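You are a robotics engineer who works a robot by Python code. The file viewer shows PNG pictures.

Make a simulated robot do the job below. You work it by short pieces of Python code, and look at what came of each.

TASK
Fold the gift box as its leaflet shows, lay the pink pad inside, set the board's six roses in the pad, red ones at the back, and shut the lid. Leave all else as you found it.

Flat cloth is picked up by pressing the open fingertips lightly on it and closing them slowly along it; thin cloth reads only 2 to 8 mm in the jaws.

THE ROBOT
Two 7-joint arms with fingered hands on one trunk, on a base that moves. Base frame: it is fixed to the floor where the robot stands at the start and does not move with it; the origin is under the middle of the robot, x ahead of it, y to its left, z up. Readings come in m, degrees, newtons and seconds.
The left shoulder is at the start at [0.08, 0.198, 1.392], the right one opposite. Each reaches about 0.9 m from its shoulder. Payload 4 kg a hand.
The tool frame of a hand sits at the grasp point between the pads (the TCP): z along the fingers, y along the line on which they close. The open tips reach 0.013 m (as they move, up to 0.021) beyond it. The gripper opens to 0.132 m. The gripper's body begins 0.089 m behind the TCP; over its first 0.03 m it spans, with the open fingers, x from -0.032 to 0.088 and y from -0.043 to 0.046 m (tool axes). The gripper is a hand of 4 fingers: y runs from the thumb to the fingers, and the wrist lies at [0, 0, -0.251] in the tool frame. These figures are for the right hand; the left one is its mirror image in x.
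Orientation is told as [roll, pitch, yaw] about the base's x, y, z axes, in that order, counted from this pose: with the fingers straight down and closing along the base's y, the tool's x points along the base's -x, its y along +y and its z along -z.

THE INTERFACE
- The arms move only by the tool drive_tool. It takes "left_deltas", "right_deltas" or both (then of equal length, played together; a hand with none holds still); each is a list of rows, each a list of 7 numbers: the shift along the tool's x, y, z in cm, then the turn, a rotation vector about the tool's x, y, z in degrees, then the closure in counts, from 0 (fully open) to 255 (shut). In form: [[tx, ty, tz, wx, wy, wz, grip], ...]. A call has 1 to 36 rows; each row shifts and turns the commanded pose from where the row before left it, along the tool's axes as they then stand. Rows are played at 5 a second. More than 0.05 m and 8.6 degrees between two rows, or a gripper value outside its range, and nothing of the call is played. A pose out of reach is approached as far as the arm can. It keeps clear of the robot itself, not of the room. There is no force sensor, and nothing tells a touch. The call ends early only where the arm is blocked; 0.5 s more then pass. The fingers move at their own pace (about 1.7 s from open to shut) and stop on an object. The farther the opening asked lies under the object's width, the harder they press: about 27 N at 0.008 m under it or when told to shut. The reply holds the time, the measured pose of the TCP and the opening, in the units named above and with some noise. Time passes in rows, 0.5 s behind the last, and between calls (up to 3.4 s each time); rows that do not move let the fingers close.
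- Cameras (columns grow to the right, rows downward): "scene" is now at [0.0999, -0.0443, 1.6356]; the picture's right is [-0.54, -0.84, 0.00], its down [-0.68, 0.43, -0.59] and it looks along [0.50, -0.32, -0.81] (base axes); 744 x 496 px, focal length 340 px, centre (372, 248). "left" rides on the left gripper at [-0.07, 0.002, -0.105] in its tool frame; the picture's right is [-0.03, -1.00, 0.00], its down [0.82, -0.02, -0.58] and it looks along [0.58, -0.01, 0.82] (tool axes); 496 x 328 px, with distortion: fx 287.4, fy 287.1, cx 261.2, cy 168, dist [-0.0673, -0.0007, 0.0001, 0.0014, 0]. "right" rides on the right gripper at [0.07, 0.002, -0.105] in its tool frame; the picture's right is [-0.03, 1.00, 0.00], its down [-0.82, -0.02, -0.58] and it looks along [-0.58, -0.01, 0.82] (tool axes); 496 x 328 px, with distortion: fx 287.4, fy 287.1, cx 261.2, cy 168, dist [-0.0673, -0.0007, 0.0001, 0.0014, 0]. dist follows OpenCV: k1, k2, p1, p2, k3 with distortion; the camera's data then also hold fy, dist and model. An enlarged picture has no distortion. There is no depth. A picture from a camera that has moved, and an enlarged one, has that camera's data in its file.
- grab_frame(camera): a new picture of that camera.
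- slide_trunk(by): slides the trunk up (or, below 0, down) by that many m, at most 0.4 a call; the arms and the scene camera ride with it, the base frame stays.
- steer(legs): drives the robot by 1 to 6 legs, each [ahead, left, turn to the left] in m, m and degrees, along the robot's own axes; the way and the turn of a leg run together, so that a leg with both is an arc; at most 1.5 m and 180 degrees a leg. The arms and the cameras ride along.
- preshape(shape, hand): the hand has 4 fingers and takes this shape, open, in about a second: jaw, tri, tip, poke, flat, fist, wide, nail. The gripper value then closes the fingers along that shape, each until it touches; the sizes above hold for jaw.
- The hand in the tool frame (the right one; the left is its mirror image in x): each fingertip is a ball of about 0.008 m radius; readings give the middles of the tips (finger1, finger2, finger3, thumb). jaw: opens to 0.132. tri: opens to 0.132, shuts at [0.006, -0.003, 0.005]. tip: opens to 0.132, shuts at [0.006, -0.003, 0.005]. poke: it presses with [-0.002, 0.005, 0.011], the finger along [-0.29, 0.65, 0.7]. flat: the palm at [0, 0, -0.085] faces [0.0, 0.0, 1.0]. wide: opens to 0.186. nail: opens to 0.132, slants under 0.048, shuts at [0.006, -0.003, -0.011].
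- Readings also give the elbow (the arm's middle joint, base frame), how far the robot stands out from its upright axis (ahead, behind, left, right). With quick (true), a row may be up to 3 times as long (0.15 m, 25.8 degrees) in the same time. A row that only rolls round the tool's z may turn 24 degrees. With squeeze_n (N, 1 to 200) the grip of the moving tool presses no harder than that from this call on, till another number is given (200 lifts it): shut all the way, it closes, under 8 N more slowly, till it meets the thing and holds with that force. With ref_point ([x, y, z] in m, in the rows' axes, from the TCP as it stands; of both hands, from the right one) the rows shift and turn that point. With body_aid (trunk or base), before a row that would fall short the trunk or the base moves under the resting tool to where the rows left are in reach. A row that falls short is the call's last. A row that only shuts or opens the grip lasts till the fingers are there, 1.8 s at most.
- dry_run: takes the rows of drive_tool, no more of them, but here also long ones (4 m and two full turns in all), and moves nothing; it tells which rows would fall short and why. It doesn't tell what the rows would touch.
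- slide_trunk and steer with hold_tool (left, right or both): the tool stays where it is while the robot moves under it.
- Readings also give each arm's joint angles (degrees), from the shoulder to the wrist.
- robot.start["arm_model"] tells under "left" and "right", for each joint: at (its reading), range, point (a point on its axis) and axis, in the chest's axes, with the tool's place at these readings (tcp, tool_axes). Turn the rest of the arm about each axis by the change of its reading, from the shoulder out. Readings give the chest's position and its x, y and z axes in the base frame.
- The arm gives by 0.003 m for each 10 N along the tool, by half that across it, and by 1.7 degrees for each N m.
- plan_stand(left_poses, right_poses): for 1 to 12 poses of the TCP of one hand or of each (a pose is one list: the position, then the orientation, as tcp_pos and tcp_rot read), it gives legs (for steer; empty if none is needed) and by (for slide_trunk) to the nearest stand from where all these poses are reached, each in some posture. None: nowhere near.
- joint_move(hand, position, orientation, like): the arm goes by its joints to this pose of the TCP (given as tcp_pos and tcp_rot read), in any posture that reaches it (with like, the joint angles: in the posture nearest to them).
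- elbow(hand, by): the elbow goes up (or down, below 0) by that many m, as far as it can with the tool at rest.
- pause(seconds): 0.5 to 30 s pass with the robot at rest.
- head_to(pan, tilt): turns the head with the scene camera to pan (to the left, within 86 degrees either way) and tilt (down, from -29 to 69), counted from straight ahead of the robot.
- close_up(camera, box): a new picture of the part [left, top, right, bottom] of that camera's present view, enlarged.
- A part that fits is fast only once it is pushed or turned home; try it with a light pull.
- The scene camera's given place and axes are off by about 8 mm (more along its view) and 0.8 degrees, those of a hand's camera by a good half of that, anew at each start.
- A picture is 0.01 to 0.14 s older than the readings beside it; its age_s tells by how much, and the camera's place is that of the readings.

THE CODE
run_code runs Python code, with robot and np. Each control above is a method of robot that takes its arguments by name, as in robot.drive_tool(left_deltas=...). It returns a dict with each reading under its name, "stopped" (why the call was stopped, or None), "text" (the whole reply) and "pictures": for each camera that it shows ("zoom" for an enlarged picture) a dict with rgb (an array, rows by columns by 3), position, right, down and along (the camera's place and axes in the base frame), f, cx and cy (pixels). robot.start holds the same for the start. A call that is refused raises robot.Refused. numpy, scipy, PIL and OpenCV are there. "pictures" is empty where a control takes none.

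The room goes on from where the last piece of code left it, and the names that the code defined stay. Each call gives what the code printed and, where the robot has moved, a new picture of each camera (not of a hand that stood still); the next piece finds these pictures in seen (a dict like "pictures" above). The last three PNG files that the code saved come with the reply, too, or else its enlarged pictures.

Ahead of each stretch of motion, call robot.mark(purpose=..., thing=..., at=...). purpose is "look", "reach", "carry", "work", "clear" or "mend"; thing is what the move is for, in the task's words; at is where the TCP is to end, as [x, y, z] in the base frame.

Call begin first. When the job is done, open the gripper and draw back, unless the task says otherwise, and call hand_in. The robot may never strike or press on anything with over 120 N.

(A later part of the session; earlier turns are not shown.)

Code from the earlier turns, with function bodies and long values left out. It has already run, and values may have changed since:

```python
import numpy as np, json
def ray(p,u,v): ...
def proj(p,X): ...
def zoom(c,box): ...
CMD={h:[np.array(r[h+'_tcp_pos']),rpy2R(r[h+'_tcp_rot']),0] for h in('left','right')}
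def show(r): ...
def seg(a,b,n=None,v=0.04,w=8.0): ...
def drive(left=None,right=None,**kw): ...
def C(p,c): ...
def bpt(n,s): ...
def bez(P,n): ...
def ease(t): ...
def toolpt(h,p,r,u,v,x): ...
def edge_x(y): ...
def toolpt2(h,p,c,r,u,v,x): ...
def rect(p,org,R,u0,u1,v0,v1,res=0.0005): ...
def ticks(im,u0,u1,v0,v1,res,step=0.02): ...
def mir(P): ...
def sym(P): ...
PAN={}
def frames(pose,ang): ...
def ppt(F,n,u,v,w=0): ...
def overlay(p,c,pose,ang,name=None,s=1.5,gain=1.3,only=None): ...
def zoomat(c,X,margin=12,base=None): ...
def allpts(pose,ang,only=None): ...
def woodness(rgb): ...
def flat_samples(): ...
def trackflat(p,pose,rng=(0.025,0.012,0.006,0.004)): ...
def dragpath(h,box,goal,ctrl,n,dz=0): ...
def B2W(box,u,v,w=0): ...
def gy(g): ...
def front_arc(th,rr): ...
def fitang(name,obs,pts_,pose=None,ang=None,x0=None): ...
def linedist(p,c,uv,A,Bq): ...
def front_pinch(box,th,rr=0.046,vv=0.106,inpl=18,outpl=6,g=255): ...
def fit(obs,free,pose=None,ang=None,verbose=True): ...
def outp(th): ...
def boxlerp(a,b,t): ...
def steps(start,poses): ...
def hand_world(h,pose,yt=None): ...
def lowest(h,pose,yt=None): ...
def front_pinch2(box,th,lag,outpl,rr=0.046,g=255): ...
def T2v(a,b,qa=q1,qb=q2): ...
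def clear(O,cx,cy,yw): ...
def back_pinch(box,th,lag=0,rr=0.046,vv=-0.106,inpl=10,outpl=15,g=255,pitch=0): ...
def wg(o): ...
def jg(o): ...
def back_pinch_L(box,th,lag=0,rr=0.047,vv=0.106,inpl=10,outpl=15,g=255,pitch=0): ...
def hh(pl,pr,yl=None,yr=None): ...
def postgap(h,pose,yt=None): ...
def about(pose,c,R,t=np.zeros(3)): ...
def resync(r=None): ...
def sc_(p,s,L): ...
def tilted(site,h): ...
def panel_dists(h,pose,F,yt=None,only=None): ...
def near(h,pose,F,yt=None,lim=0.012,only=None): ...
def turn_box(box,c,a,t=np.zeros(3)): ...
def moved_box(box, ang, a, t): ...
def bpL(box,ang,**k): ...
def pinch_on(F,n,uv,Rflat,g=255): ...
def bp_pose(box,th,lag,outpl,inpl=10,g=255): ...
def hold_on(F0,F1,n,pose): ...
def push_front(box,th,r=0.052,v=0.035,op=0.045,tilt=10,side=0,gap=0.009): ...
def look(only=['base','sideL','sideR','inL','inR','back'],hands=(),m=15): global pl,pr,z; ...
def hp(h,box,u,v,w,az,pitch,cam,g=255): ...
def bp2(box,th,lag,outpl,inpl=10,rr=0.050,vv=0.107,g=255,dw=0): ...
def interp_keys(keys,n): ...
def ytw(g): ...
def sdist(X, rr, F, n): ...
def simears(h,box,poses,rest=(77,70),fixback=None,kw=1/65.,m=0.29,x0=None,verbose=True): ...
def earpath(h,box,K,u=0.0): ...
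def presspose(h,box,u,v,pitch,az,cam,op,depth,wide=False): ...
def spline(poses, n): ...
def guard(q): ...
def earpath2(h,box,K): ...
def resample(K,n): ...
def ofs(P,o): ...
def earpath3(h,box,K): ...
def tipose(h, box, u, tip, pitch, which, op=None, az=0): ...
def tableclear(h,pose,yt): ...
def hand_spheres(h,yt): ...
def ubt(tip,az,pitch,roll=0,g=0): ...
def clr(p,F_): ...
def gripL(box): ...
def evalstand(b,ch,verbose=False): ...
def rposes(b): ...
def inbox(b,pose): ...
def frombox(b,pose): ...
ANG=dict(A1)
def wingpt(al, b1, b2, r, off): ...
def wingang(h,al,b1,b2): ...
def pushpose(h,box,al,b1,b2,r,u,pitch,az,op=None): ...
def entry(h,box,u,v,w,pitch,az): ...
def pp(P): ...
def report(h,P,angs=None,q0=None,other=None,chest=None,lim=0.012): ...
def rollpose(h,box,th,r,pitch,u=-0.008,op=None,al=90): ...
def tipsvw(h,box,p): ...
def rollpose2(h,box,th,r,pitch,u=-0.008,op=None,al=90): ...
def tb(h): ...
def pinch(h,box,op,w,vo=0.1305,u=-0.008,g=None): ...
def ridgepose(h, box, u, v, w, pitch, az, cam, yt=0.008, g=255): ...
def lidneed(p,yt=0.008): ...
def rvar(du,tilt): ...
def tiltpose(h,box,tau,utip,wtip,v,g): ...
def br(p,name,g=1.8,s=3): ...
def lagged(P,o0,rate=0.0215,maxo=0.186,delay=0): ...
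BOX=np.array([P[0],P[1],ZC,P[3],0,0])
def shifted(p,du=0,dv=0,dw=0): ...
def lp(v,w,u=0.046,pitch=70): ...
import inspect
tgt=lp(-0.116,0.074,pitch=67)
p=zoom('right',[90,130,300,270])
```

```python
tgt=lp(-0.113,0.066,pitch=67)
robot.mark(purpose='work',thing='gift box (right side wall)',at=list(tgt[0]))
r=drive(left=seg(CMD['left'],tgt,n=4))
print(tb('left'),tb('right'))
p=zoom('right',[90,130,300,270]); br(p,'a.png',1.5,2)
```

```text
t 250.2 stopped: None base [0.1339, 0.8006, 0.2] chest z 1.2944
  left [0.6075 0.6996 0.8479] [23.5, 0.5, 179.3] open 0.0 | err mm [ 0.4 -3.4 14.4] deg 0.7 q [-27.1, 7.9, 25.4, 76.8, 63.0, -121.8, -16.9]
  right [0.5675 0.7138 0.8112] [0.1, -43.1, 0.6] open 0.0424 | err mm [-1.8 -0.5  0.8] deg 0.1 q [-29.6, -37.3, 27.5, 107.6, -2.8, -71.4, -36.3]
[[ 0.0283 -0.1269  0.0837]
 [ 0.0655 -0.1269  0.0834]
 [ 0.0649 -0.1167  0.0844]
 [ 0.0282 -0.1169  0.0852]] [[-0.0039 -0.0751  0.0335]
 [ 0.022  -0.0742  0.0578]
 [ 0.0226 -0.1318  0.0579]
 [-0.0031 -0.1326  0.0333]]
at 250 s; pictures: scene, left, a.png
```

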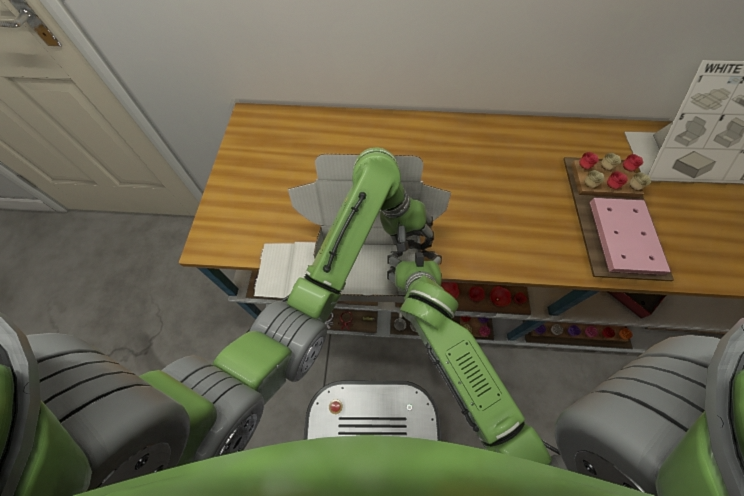

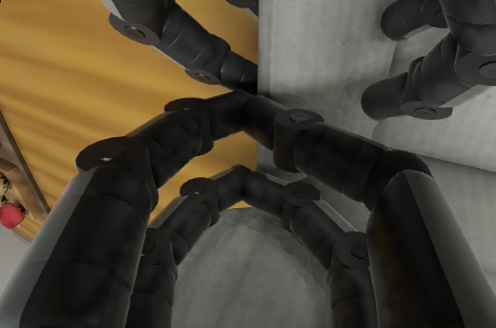

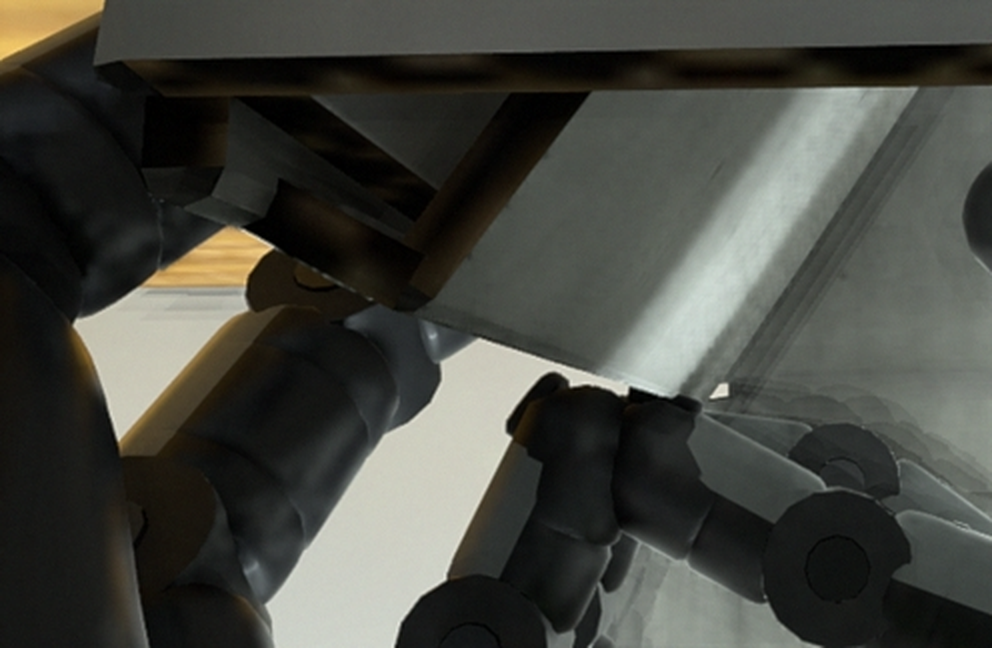

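```python
tgt=lp(-0.108,0.058,pitch=67)
robot.mark(purpose='work',thing='gift box (right side wall)',at=list(tgt[0]))
r=drive(left=seg(CMD['left'],tgt,n=4))
print(tb('left'),tb('right'))
p=zoom('right',[90,130,300,270]); br(p,'a.png',1.5,2)
```

```text
t 251.4 stopped: None base [0.1339, 0.8005, 0.2] chest z 1.2935
  left [0.6061 0.7024 0.8453] [23.9, 0.9, 179.2] open 0.0 | err mm [-1.  -5.6 19.8] deg 1.3 q [-26.6, 7.5, 25.1, 77.1, 62.7, -120.8, -18.2]
  right [0.5658 0.7137 0.8112] [0.1, -43.1, 0.6] open 0.0425 | err mm [-3.5 -0.6  0.8] deg 0.1 q [-29.7, -37.2, 27.5, 107.6, -2.8, -71.4, -36.2]
[[ 0.0272 -0.124   0.0811]
 [ 0.0632 -0.1267  0.0813]
 [ 0.0629 -0.1168  0.0842]
 [ 0.0271 -0.1156  0.0835]] [[-0.0056 -0.0752  0.0335]
 [ 0.0203 -0.0743  0.0578]
 [ 0.0209 -0.1319  0.0579]
 [-0.0048 -0.1327  0.0333]]
at 251 s; pictures: scene, a.png
```

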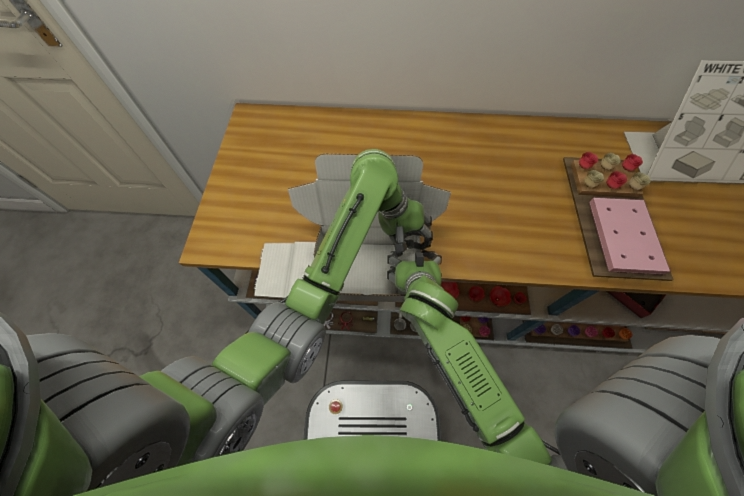

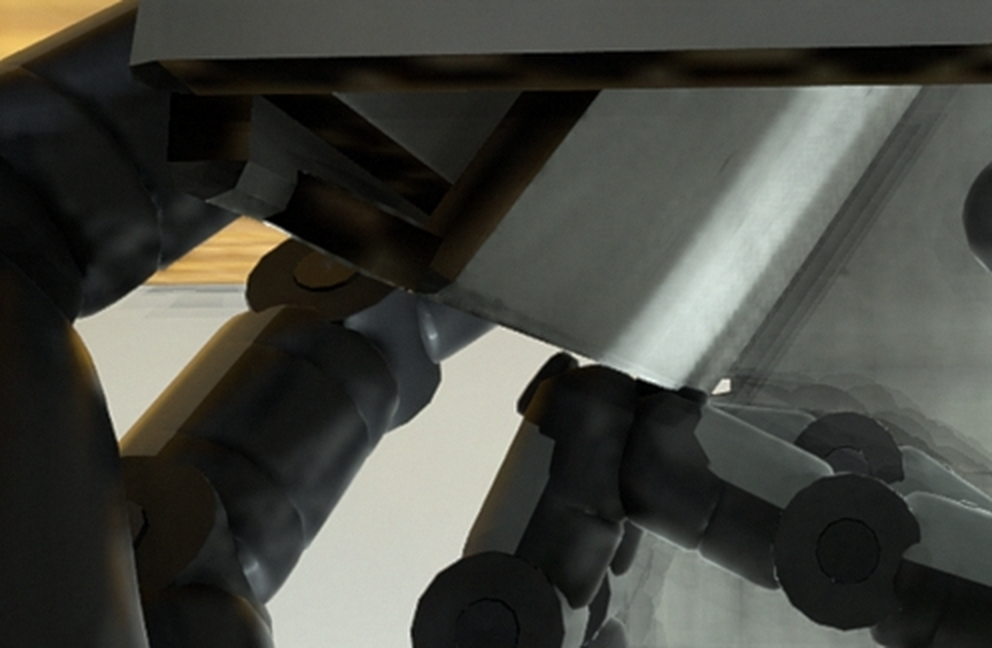

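```python
tgt=shifted(CMD['right'],0,-0.016,-0.005)
print(tgt[0], lowest('right',tgt) if False else '')
robot.mark(purpose='work',thing='gift box (right inner wall)',at=list(tgt[0]))
r=drive(right=seg(CMD['right'],tgt,n=4))
print(tb('left'),tb('right'))
p=zoom('right',[130,120,340,260]); br(p,'a.png',1.5,2)
p=robot.grab_frame(camera='left')['pictures']['left']; br(p,'c.png',1.5,2)
```

```text
[0.5691 0.6983 0.8054] 
t 252.7 stopped: None base [0.1339, 0.8006, 0.2] chest z 1.2935
  left [0.6061 0.7026 0.8452] [23.9, 0.8, 179.2] open 0.0 | err mm [-1.  -5.4 19.7] deg 1.2 q [-26.6, 7.5, 25.0, 77.1, 62.8, -120.8, -18.3]
  right [0.5673 0.6993 0.8069] [0.4, -43.1, 0.4] open 0.0438 | err mm [-1.8  1.   1.5] deg 0.3 q [-26.0, -38.5, 27.0, 108.3, -1.3, -68.5, -40.6]
[[ 0.0272 -0.1238  0.081 ]
 [ 0.0632 -0.1265  0.0812]
 [ 0.0629 -0.1166  0.0841]
 [ 0.0273 -0.1167  0.0839]] [[-0.0039 -0.0829  0.0291]
 [ 0.022  -0.0887  0.0536]
 [ 0.0226 -0.1463  0.0535]
 [-0.0031 -0.147   0.0289]]
at 253 s; pictures: scene, right, a.png, c.png
```

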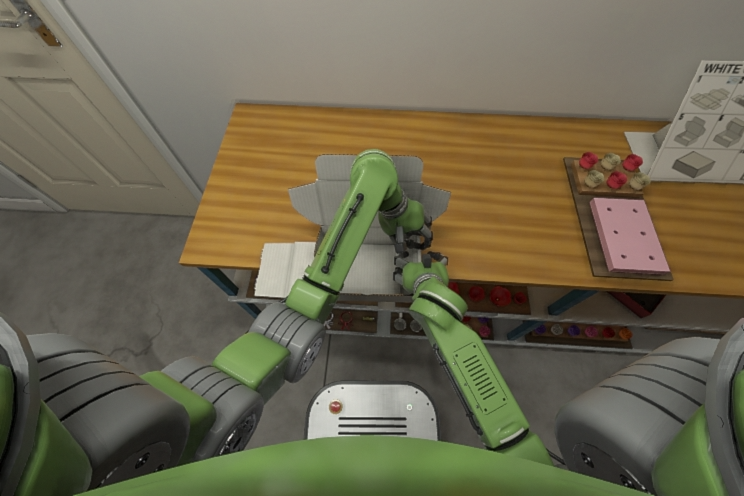

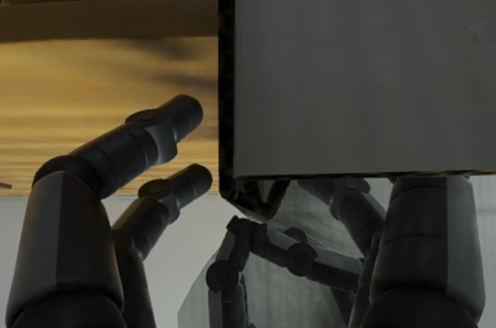

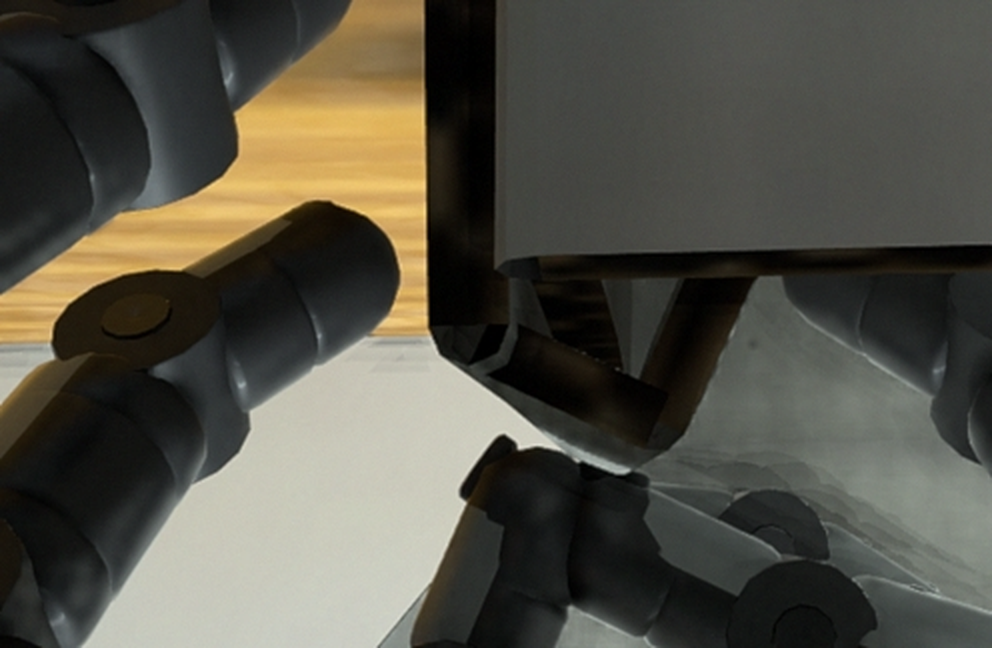

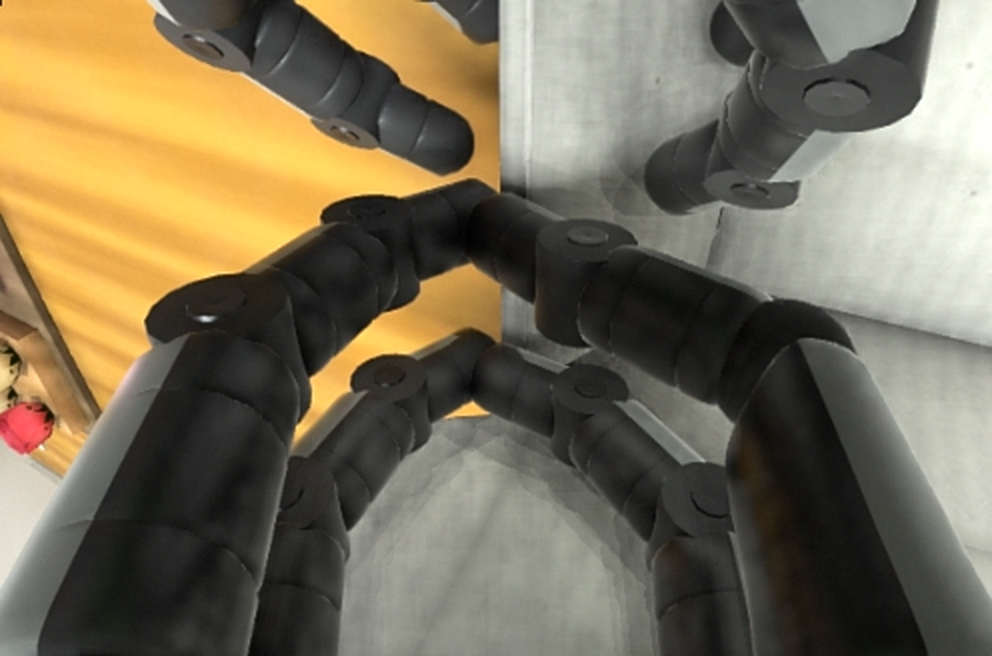

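```python
p=zoom('right',[205,165,300,228]); br(p,'a.png',2.6,2)
p=zoom('left',[215,130,335,210]); br(p,'b.png',1.8,2)
p=zoom('scene',[375,195,465,285]); br(p,'c.png',1.6,2)
```

```text
at 253 s; pictures: a.png, b.png, c.png
```

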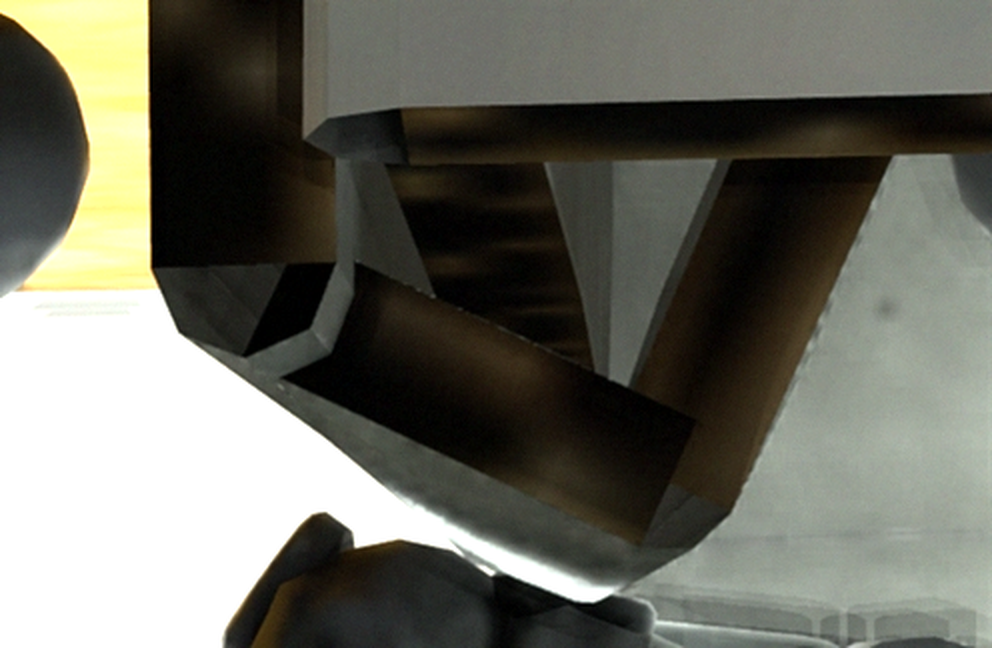

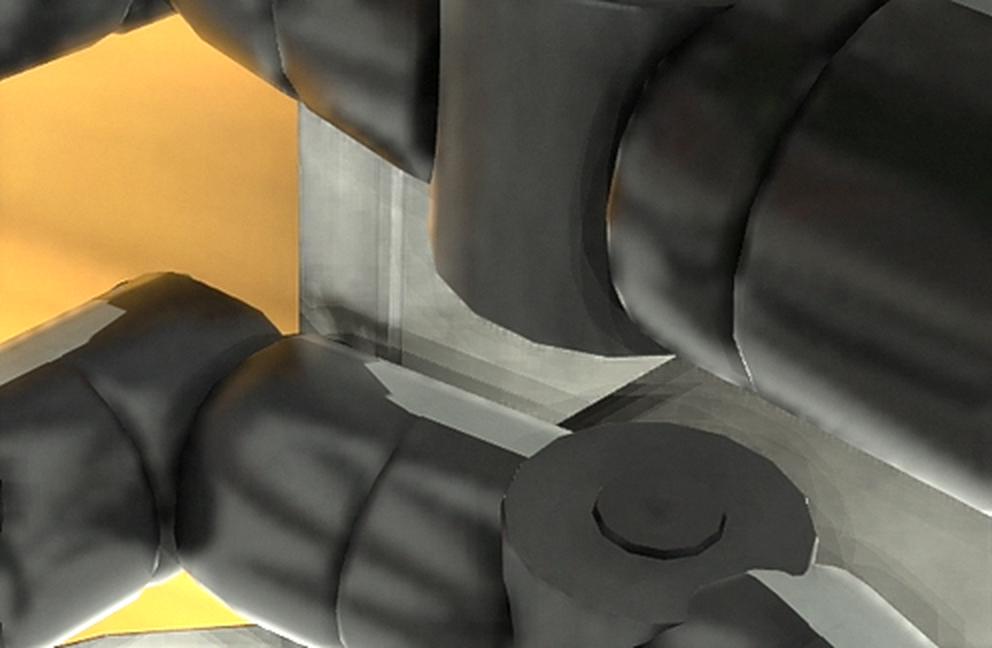

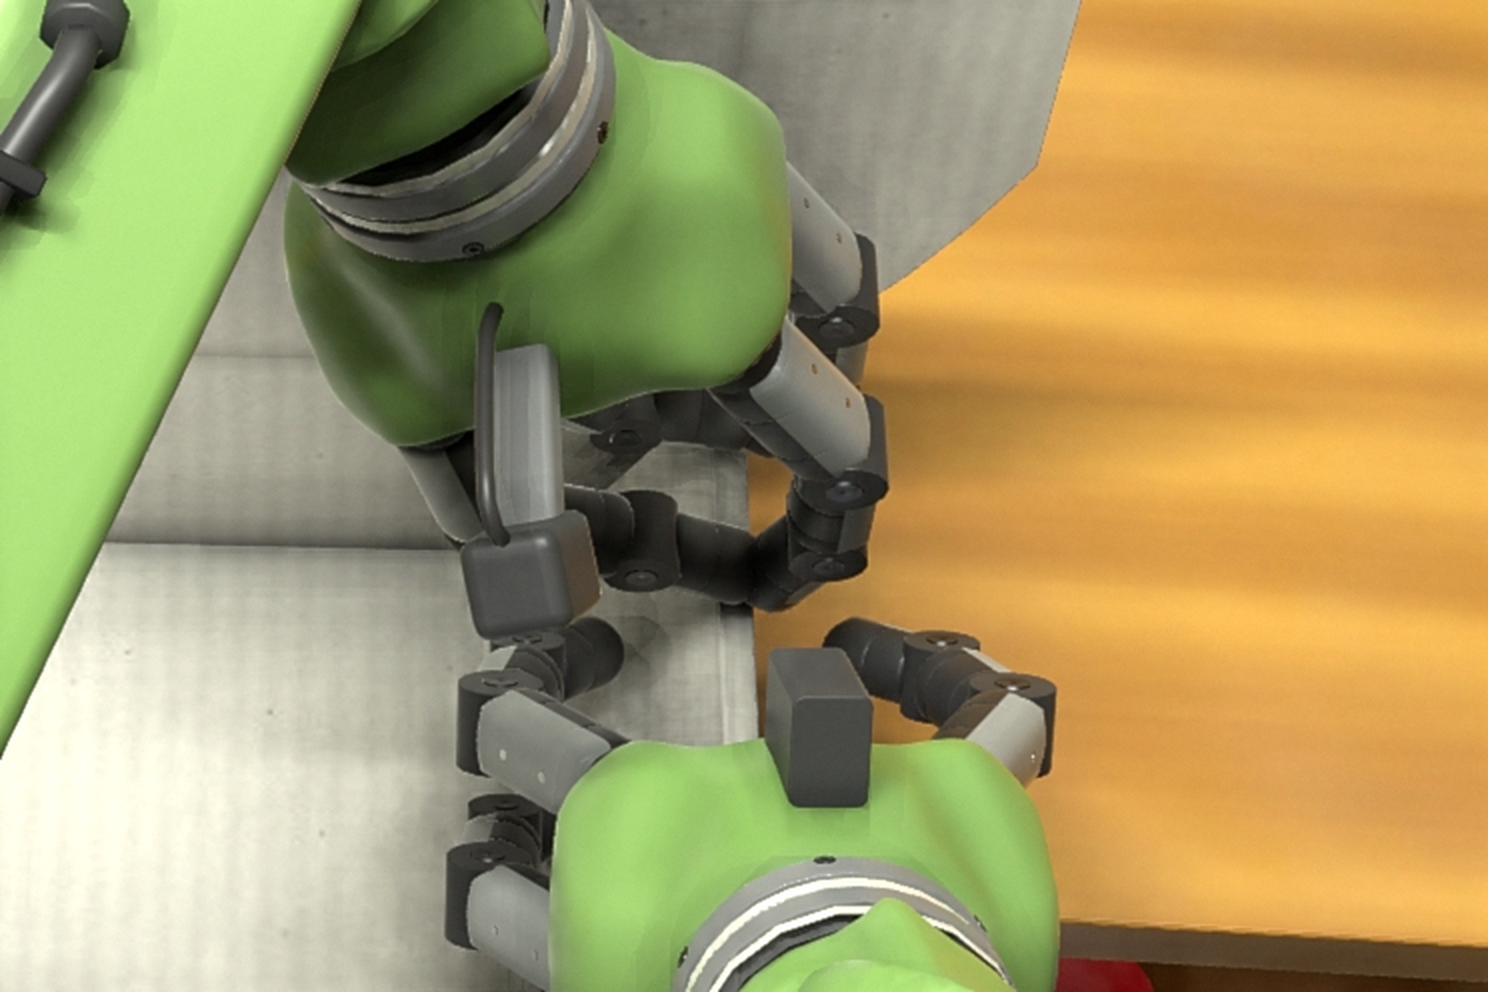

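```python
print(PAN.keys())
for k in ['front','back','earFR','earBR','earBL','sideR','topR','inR','lid','wingR']:
    print(k,PAN[k])
pr=robot.grab_frame(camera='right')['pictures']['right']
P,Rr,_=None,None,None
cam=C(pr,'right') if False else None
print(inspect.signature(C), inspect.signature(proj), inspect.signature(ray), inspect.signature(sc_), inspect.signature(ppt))
z=zoom('scene',[250,215,450,315]); br(z,'a.png',1.3,2)
```

```text
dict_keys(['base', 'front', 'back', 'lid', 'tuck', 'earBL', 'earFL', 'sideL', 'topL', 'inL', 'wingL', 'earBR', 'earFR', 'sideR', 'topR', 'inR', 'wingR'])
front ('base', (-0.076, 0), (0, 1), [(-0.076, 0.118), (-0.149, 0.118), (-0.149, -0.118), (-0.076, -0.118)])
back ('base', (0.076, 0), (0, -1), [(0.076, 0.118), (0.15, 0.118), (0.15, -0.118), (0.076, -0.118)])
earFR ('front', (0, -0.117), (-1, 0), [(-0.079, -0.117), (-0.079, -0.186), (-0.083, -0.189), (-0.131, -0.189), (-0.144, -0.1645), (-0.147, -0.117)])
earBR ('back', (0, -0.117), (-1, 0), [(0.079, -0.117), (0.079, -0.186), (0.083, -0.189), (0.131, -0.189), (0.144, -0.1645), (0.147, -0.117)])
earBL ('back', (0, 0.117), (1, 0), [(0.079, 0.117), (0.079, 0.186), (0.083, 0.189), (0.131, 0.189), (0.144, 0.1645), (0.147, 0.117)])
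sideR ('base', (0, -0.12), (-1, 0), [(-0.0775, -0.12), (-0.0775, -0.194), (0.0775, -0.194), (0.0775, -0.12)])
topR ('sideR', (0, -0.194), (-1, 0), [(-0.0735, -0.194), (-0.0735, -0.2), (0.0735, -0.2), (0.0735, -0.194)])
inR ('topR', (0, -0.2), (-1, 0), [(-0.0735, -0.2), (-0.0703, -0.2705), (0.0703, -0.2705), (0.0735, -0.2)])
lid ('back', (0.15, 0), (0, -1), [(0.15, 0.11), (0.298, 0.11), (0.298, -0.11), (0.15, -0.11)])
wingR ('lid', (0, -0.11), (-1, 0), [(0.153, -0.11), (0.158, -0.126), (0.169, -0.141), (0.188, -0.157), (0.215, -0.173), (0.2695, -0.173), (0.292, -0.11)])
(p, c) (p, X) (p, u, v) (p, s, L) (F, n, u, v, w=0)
at 253 s; pictures: a.png
```

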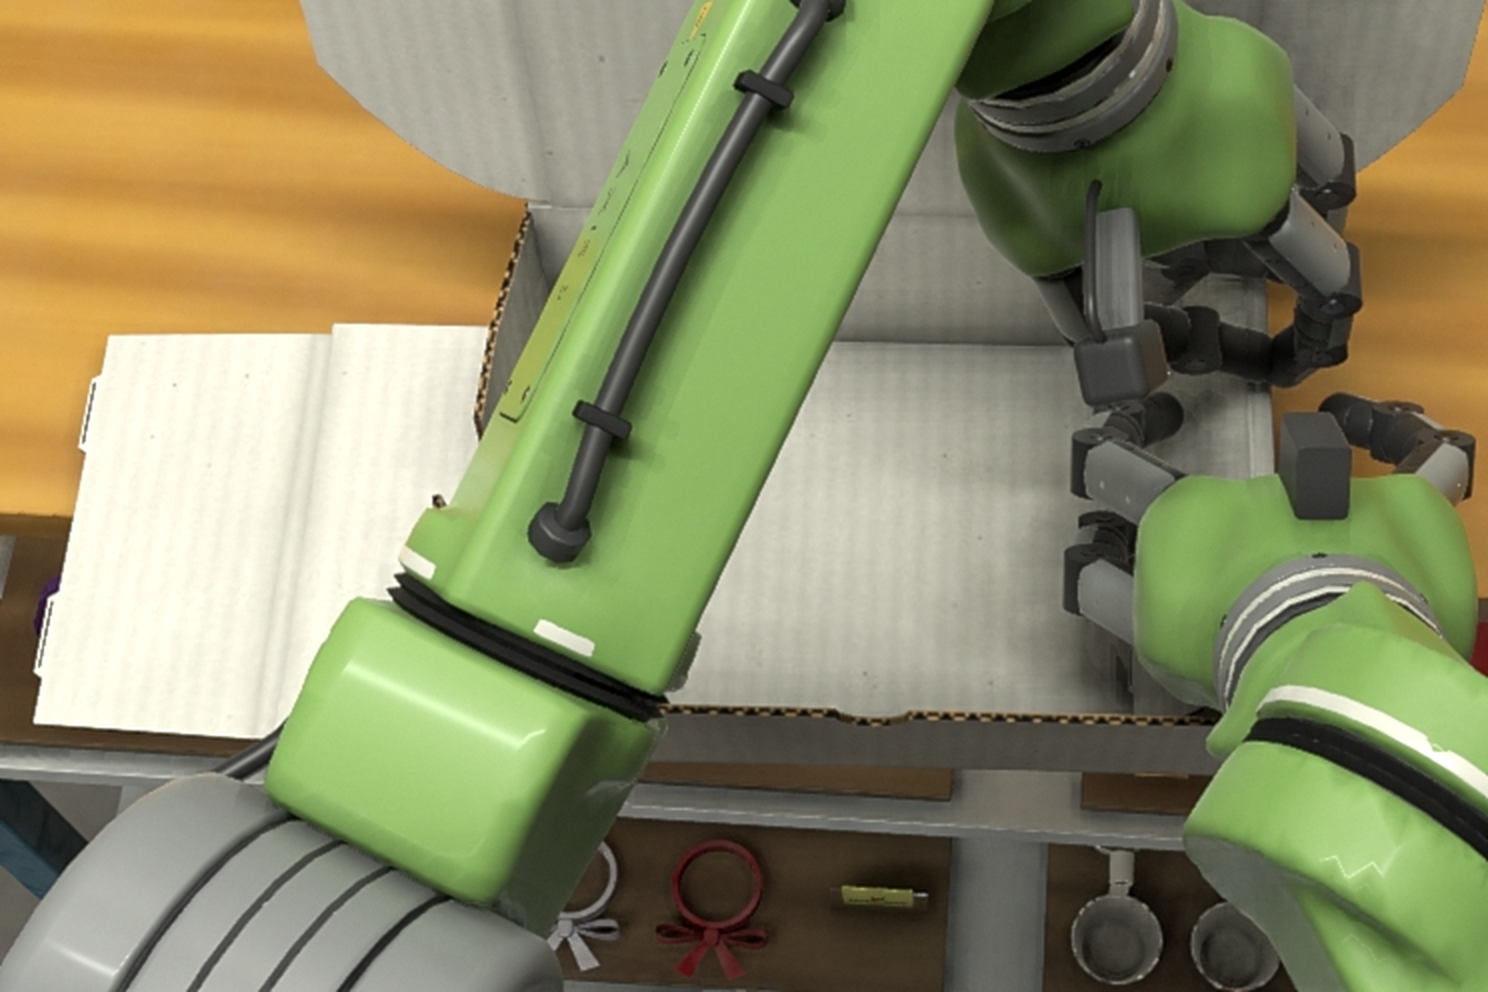

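```python
import dis
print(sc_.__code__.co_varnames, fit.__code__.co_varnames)
L=[('inL',0.0703,0.2705,106,336),('inL',-0.0703,0.2705,34,723),('sideL',0.0775,0.194,333,324),('back',0.150,0.118,528,207),('wingL',0.215,0.173,317,61),('wingR',0.215,-0.173,1465,85),('front',-0.149,0.0,873,713),('base',-0.0775,0.0,868,767)]
try:
    obs=sc_(z,2,L)
    print(obs[0][1:] if len(obs[0])>2 else obs[0])
    B2,A2=fit(obs,['x','y','yaw','front','back','lid'],BOX,ANG)
    print(B2,A2)
except Exception as e:
    print('ERR',repr(e))
```

```text
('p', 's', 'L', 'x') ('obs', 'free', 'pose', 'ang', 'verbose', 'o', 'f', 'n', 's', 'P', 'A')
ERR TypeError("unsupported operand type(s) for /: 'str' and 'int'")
at 253 s; pictures: none, as the robot has not moved
```

```python
dis.dis(sc_)
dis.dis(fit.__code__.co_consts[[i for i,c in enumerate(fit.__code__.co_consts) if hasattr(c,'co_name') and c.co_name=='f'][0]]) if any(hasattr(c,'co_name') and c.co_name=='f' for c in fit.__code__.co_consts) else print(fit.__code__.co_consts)
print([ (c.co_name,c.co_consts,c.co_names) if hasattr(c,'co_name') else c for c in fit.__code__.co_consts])
```

```text
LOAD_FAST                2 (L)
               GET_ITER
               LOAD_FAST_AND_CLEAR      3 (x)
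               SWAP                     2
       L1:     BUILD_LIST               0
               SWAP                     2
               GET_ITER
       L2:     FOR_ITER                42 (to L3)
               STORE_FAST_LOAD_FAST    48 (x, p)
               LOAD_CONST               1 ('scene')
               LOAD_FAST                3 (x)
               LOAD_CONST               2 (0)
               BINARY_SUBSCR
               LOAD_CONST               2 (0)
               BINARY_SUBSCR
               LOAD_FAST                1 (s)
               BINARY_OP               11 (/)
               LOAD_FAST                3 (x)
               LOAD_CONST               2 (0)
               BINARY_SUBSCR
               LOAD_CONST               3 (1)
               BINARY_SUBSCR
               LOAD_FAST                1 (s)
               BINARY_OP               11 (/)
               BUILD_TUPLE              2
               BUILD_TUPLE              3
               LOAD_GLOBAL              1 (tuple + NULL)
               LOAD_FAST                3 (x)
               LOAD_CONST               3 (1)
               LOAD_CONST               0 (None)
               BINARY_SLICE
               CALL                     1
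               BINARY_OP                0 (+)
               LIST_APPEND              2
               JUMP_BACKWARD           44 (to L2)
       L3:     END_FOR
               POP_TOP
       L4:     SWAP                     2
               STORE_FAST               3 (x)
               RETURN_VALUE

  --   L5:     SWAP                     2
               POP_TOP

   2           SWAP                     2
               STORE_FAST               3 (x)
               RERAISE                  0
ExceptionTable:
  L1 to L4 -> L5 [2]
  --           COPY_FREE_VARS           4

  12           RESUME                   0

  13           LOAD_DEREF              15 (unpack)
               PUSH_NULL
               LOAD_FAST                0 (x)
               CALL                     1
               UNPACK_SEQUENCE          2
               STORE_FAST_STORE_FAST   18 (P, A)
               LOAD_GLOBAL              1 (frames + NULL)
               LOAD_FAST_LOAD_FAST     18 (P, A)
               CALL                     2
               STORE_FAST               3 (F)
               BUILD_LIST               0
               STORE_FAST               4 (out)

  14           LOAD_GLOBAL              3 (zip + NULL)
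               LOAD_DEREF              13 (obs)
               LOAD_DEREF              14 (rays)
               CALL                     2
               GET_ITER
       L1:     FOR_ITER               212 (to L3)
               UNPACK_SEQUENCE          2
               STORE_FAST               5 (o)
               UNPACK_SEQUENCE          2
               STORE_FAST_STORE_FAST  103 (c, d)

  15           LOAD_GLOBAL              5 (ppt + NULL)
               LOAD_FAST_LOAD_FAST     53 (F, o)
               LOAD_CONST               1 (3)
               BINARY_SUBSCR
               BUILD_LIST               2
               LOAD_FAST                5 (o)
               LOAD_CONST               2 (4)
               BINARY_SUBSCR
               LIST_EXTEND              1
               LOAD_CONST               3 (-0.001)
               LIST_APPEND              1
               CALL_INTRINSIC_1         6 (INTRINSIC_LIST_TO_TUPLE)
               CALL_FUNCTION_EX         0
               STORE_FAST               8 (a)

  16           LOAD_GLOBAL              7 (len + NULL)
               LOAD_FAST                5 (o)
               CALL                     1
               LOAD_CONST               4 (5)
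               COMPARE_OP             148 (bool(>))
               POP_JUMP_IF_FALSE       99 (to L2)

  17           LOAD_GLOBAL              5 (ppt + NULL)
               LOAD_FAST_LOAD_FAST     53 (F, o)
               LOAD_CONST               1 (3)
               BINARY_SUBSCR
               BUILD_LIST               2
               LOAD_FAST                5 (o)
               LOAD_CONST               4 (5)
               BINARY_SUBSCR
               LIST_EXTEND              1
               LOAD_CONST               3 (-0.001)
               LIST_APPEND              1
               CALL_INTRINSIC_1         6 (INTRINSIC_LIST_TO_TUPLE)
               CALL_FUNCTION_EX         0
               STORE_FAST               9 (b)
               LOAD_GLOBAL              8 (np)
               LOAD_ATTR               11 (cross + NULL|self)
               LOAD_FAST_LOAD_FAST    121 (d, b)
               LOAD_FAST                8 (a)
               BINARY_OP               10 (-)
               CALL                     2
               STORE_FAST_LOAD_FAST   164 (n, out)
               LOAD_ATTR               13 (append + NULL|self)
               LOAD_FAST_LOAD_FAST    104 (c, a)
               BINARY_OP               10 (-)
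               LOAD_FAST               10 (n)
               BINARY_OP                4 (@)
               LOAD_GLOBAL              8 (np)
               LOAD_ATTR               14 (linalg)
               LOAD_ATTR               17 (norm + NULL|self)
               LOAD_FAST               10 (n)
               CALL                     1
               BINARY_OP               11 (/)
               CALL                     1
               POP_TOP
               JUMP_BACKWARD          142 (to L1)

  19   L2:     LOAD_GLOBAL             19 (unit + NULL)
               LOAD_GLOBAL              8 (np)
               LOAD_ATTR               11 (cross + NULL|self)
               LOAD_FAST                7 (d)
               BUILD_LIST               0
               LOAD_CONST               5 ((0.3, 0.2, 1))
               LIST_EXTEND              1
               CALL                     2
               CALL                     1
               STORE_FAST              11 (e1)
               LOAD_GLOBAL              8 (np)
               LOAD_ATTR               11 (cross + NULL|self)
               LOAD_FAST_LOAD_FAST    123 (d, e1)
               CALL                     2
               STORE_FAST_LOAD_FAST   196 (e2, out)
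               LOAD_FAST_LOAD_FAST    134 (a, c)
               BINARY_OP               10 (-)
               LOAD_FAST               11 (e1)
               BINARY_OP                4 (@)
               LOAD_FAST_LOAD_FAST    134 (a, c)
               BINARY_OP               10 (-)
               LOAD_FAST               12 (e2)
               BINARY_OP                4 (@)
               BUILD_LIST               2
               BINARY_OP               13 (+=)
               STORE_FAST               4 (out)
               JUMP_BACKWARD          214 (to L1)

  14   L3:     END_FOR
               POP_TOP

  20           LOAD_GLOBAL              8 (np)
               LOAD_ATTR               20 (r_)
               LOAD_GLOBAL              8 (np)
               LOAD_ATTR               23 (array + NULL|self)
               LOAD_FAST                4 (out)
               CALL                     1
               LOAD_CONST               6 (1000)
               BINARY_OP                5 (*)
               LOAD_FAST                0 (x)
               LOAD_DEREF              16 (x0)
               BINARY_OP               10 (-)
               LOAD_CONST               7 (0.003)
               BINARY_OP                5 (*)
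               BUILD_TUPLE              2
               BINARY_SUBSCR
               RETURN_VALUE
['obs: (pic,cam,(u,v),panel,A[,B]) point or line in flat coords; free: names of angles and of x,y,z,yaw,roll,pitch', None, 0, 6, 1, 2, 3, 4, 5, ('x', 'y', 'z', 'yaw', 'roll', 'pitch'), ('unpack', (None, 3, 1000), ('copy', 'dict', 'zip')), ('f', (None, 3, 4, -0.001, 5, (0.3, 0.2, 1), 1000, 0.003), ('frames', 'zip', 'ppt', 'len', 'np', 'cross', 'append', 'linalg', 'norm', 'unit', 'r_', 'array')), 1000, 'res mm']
at 253 s; pictures: none, as the robot has not moved
```

```python
L=[((106,336),'inL',(0.0703,0.2705)),((34,723),'inL',(-0.0703,0.2705)),((333,324),'sideL',(0.0775,0.194)),((528,207),'back',(0.150,0.118)),((317,61),'wingL',(0.215,0.173)),((1465,85),'wingR',(0.215,-0.173)),((750,711),'front',(-0.149,0.1),(-0.149,-0.1)),((1100,720),'front',(-0.149,0.1),(-0.149,-0.1)),((868,767),'base',(-0.0775,0.1),(-0.0775,-0.1)),((950,344),'base',(0.075,0.1),(0.075,-0.1))]
B2,A2=fit(sc_(z,2,L),['x','y','yaw','front','back','lid'],BOX,ANG)
print(np.round(B2,4),{k:round(float(v),1) for k,v in A2.items()})
# hand points relative to the box
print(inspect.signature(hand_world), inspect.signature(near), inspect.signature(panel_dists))
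```

```text
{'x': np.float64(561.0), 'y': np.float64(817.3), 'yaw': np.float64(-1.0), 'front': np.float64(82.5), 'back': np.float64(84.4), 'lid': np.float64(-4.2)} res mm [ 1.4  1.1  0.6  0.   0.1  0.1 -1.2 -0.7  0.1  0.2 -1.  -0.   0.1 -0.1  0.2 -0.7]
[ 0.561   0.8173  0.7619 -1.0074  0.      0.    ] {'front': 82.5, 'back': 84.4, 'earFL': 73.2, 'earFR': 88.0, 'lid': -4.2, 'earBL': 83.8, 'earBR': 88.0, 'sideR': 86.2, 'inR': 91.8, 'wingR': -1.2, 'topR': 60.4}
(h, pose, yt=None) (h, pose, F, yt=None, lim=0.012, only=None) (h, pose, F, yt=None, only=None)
at 253 s; pictures: none, as the robot has not moved
```

```python
BOX=np.array(B2); ANG=dict(A2); ANG.update(sideR=89.5,topR=65,inR=94)
g=gripL(BOX); print(np.round(inbox(BOX,g)[0],4) if True else '', np.round(g[1],3), g[2])
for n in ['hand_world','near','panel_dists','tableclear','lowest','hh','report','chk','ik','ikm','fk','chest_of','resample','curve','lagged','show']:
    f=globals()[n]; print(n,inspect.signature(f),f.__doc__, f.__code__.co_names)
hw=hand_world('right',CMD['right'])
print(type(hw), len(hw))
try:
    print(hw[0].shape if hasattr(hw[0],'shape') else hw[0])
except Exception as e: print(e)
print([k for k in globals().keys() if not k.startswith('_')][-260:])
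```

```text
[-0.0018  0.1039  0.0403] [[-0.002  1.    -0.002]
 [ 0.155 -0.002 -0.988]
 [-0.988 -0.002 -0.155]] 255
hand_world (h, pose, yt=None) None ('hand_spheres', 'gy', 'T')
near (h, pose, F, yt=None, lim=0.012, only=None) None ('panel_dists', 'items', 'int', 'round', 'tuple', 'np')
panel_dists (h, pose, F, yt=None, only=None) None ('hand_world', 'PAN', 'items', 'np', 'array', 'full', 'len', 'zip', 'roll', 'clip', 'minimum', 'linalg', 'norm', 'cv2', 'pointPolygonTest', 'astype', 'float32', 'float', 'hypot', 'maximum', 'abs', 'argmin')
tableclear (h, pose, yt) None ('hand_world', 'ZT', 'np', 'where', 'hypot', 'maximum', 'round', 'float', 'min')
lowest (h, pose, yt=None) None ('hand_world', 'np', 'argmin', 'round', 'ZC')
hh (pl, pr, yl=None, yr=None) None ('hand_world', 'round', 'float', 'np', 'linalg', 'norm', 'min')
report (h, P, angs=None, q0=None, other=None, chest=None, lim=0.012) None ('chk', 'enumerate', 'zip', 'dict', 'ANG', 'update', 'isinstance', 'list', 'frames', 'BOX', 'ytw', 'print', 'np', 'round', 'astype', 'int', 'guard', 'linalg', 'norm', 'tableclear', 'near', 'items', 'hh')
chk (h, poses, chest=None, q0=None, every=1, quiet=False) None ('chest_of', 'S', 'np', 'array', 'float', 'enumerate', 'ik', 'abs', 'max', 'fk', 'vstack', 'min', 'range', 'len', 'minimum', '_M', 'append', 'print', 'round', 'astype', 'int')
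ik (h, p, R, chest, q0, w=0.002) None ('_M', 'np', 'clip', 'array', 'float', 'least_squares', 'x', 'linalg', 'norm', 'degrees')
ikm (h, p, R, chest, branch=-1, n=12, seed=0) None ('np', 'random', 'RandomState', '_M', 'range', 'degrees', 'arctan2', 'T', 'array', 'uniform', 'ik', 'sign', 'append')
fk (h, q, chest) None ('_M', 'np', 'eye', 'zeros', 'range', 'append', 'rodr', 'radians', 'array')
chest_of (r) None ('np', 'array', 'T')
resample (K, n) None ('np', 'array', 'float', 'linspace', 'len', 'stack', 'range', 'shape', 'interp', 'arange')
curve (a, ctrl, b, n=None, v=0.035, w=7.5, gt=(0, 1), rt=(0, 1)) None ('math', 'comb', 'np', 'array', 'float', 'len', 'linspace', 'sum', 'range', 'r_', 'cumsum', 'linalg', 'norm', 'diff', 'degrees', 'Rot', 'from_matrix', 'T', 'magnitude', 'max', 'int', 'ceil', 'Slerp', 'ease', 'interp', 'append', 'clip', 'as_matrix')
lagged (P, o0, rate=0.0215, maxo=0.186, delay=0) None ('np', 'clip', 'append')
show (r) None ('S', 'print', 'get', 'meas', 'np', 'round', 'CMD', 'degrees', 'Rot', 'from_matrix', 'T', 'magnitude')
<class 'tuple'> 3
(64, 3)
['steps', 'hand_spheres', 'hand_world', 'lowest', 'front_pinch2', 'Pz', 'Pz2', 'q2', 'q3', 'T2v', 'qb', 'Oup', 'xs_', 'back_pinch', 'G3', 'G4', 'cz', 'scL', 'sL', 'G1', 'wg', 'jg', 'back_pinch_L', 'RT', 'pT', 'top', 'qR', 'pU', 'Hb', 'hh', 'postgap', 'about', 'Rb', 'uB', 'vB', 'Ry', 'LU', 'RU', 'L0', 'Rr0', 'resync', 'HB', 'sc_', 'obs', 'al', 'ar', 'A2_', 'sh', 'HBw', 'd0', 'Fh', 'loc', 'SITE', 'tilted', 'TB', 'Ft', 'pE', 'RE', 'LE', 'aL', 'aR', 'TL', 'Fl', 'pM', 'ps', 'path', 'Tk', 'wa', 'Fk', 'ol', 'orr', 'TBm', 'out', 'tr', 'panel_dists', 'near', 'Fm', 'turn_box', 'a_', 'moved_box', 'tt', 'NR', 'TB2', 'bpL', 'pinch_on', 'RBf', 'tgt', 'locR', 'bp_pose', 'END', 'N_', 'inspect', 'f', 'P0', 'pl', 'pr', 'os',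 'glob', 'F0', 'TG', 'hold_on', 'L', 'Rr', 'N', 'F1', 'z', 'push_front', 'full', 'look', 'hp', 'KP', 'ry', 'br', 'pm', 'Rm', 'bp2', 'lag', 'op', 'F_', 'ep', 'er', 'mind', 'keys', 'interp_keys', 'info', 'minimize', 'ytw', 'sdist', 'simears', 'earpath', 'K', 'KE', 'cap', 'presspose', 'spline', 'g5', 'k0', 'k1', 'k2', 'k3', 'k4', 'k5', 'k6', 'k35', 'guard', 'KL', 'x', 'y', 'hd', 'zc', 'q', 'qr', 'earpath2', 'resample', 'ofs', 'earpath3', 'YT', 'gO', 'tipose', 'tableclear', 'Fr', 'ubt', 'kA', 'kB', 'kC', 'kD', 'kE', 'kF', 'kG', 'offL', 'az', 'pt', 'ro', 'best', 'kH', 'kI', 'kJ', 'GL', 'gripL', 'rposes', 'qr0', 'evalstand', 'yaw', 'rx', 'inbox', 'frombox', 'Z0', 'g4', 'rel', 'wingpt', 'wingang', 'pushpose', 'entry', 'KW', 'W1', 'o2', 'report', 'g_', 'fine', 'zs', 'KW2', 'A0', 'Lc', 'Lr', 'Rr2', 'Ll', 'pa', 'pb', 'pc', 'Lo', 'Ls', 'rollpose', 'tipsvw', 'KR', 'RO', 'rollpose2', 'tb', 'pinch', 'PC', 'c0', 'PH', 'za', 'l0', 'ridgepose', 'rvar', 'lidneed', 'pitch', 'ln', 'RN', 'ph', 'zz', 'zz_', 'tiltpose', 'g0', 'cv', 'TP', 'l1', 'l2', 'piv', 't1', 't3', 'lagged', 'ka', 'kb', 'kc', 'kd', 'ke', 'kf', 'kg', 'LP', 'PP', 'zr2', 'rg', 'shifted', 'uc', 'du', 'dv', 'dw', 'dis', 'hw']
at 253 s; pictures: none, as the robot has not moved
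```

```python
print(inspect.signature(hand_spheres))
np.set_printoptions(linewidth=200,suppress=True)
for yt in [0.086,0.101,0.0026]:
    P,r_,nm=hand_world('right',[np.zeros(3),np.eye(3),0],yt)
    print('yt',yt)
    for a,b,c in zip(P,r_,nm):
        if (a[0]>0.01 and a[1]>0 and a[0]<0.03) or (yt==0.086 and not str(c).startswith('f') and not str(c).startswith('t')):
            print('  ',np.round(a*1000).astype(int),round(b*1000),c)
print(wg(0.186),wg(0.155),ytw(0),ytw(wg(0.155)),ytw(255))
```

```text
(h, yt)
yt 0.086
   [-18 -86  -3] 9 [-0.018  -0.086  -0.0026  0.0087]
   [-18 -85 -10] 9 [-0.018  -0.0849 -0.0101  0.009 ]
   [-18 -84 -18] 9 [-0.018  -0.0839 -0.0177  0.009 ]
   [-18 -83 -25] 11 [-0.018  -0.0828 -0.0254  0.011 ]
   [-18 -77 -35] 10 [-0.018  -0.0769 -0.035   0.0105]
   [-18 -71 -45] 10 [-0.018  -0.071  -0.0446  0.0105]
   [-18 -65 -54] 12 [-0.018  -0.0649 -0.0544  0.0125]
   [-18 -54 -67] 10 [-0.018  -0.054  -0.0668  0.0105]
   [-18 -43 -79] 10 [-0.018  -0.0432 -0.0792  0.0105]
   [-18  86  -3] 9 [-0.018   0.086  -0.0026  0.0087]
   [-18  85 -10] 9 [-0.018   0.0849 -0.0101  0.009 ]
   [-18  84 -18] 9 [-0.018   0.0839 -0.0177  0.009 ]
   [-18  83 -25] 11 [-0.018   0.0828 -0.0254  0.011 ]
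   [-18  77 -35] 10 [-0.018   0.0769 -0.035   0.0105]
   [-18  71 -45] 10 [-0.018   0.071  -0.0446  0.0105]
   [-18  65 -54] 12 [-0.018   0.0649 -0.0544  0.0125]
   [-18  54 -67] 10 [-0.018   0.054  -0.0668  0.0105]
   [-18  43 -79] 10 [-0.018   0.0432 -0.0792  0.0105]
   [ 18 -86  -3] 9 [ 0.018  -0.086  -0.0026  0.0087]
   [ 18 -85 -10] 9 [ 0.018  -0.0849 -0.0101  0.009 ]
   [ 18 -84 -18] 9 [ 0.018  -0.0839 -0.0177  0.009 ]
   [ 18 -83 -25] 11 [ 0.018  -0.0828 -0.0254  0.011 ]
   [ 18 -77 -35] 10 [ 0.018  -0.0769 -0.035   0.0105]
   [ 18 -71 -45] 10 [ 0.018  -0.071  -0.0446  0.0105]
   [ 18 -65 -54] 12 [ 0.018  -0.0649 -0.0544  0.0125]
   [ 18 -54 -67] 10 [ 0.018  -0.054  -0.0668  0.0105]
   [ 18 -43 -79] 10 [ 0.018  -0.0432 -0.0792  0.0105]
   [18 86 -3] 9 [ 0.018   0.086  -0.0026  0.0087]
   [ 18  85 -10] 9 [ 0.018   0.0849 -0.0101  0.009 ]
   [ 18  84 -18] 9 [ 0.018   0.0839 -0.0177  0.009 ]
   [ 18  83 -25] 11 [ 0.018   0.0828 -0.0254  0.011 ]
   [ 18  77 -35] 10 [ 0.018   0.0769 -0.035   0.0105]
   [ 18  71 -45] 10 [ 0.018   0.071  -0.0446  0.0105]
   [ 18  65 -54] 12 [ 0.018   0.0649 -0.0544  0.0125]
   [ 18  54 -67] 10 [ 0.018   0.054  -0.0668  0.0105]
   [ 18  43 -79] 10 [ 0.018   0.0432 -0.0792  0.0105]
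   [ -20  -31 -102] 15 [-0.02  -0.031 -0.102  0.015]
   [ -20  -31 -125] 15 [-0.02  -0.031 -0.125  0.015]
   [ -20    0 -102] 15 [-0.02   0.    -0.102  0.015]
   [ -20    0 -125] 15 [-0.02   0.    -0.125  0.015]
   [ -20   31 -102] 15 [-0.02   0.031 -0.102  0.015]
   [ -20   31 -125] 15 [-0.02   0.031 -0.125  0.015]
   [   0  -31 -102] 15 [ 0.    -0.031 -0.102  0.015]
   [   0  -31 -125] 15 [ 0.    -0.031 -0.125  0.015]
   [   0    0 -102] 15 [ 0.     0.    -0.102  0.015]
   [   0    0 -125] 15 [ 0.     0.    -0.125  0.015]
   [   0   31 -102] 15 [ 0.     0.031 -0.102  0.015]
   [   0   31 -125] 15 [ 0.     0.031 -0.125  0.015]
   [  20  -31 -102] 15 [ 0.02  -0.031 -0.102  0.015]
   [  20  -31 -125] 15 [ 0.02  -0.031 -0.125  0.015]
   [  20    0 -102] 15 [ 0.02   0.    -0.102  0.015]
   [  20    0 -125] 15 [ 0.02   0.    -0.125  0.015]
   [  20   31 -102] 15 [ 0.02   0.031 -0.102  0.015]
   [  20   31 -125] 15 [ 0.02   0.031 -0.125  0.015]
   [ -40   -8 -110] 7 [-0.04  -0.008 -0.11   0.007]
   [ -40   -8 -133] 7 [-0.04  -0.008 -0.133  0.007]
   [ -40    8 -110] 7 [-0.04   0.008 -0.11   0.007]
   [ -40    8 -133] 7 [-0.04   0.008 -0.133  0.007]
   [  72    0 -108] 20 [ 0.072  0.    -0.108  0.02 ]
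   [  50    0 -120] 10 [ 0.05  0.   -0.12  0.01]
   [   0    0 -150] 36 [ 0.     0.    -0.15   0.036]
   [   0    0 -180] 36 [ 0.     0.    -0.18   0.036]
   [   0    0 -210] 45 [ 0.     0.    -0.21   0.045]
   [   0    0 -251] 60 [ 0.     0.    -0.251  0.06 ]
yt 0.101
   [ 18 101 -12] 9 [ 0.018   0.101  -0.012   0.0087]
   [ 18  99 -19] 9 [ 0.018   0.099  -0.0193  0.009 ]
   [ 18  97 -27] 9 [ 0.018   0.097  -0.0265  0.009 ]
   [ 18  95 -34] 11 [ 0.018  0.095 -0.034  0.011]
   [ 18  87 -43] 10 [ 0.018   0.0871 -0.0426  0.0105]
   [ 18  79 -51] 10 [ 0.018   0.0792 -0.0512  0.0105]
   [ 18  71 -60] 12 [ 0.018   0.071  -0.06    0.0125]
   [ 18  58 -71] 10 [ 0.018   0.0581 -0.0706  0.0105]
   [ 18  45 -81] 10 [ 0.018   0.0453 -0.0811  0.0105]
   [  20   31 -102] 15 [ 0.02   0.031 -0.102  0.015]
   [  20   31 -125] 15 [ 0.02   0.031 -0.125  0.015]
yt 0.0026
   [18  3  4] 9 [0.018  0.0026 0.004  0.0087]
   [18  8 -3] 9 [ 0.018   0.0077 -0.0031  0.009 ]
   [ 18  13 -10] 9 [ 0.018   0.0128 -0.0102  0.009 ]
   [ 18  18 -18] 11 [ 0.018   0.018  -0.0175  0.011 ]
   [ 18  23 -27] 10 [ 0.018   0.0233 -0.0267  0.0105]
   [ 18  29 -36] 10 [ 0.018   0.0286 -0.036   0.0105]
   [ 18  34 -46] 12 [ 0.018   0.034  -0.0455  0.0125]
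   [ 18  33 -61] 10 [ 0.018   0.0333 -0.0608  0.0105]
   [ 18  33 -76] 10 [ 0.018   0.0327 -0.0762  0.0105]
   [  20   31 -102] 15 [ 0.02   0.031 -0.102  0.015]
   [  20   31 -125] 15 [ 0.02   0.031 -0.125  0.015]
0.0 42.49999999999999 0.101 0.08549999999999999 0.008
at 253 s; pictures: none, as the robot has not moved
```

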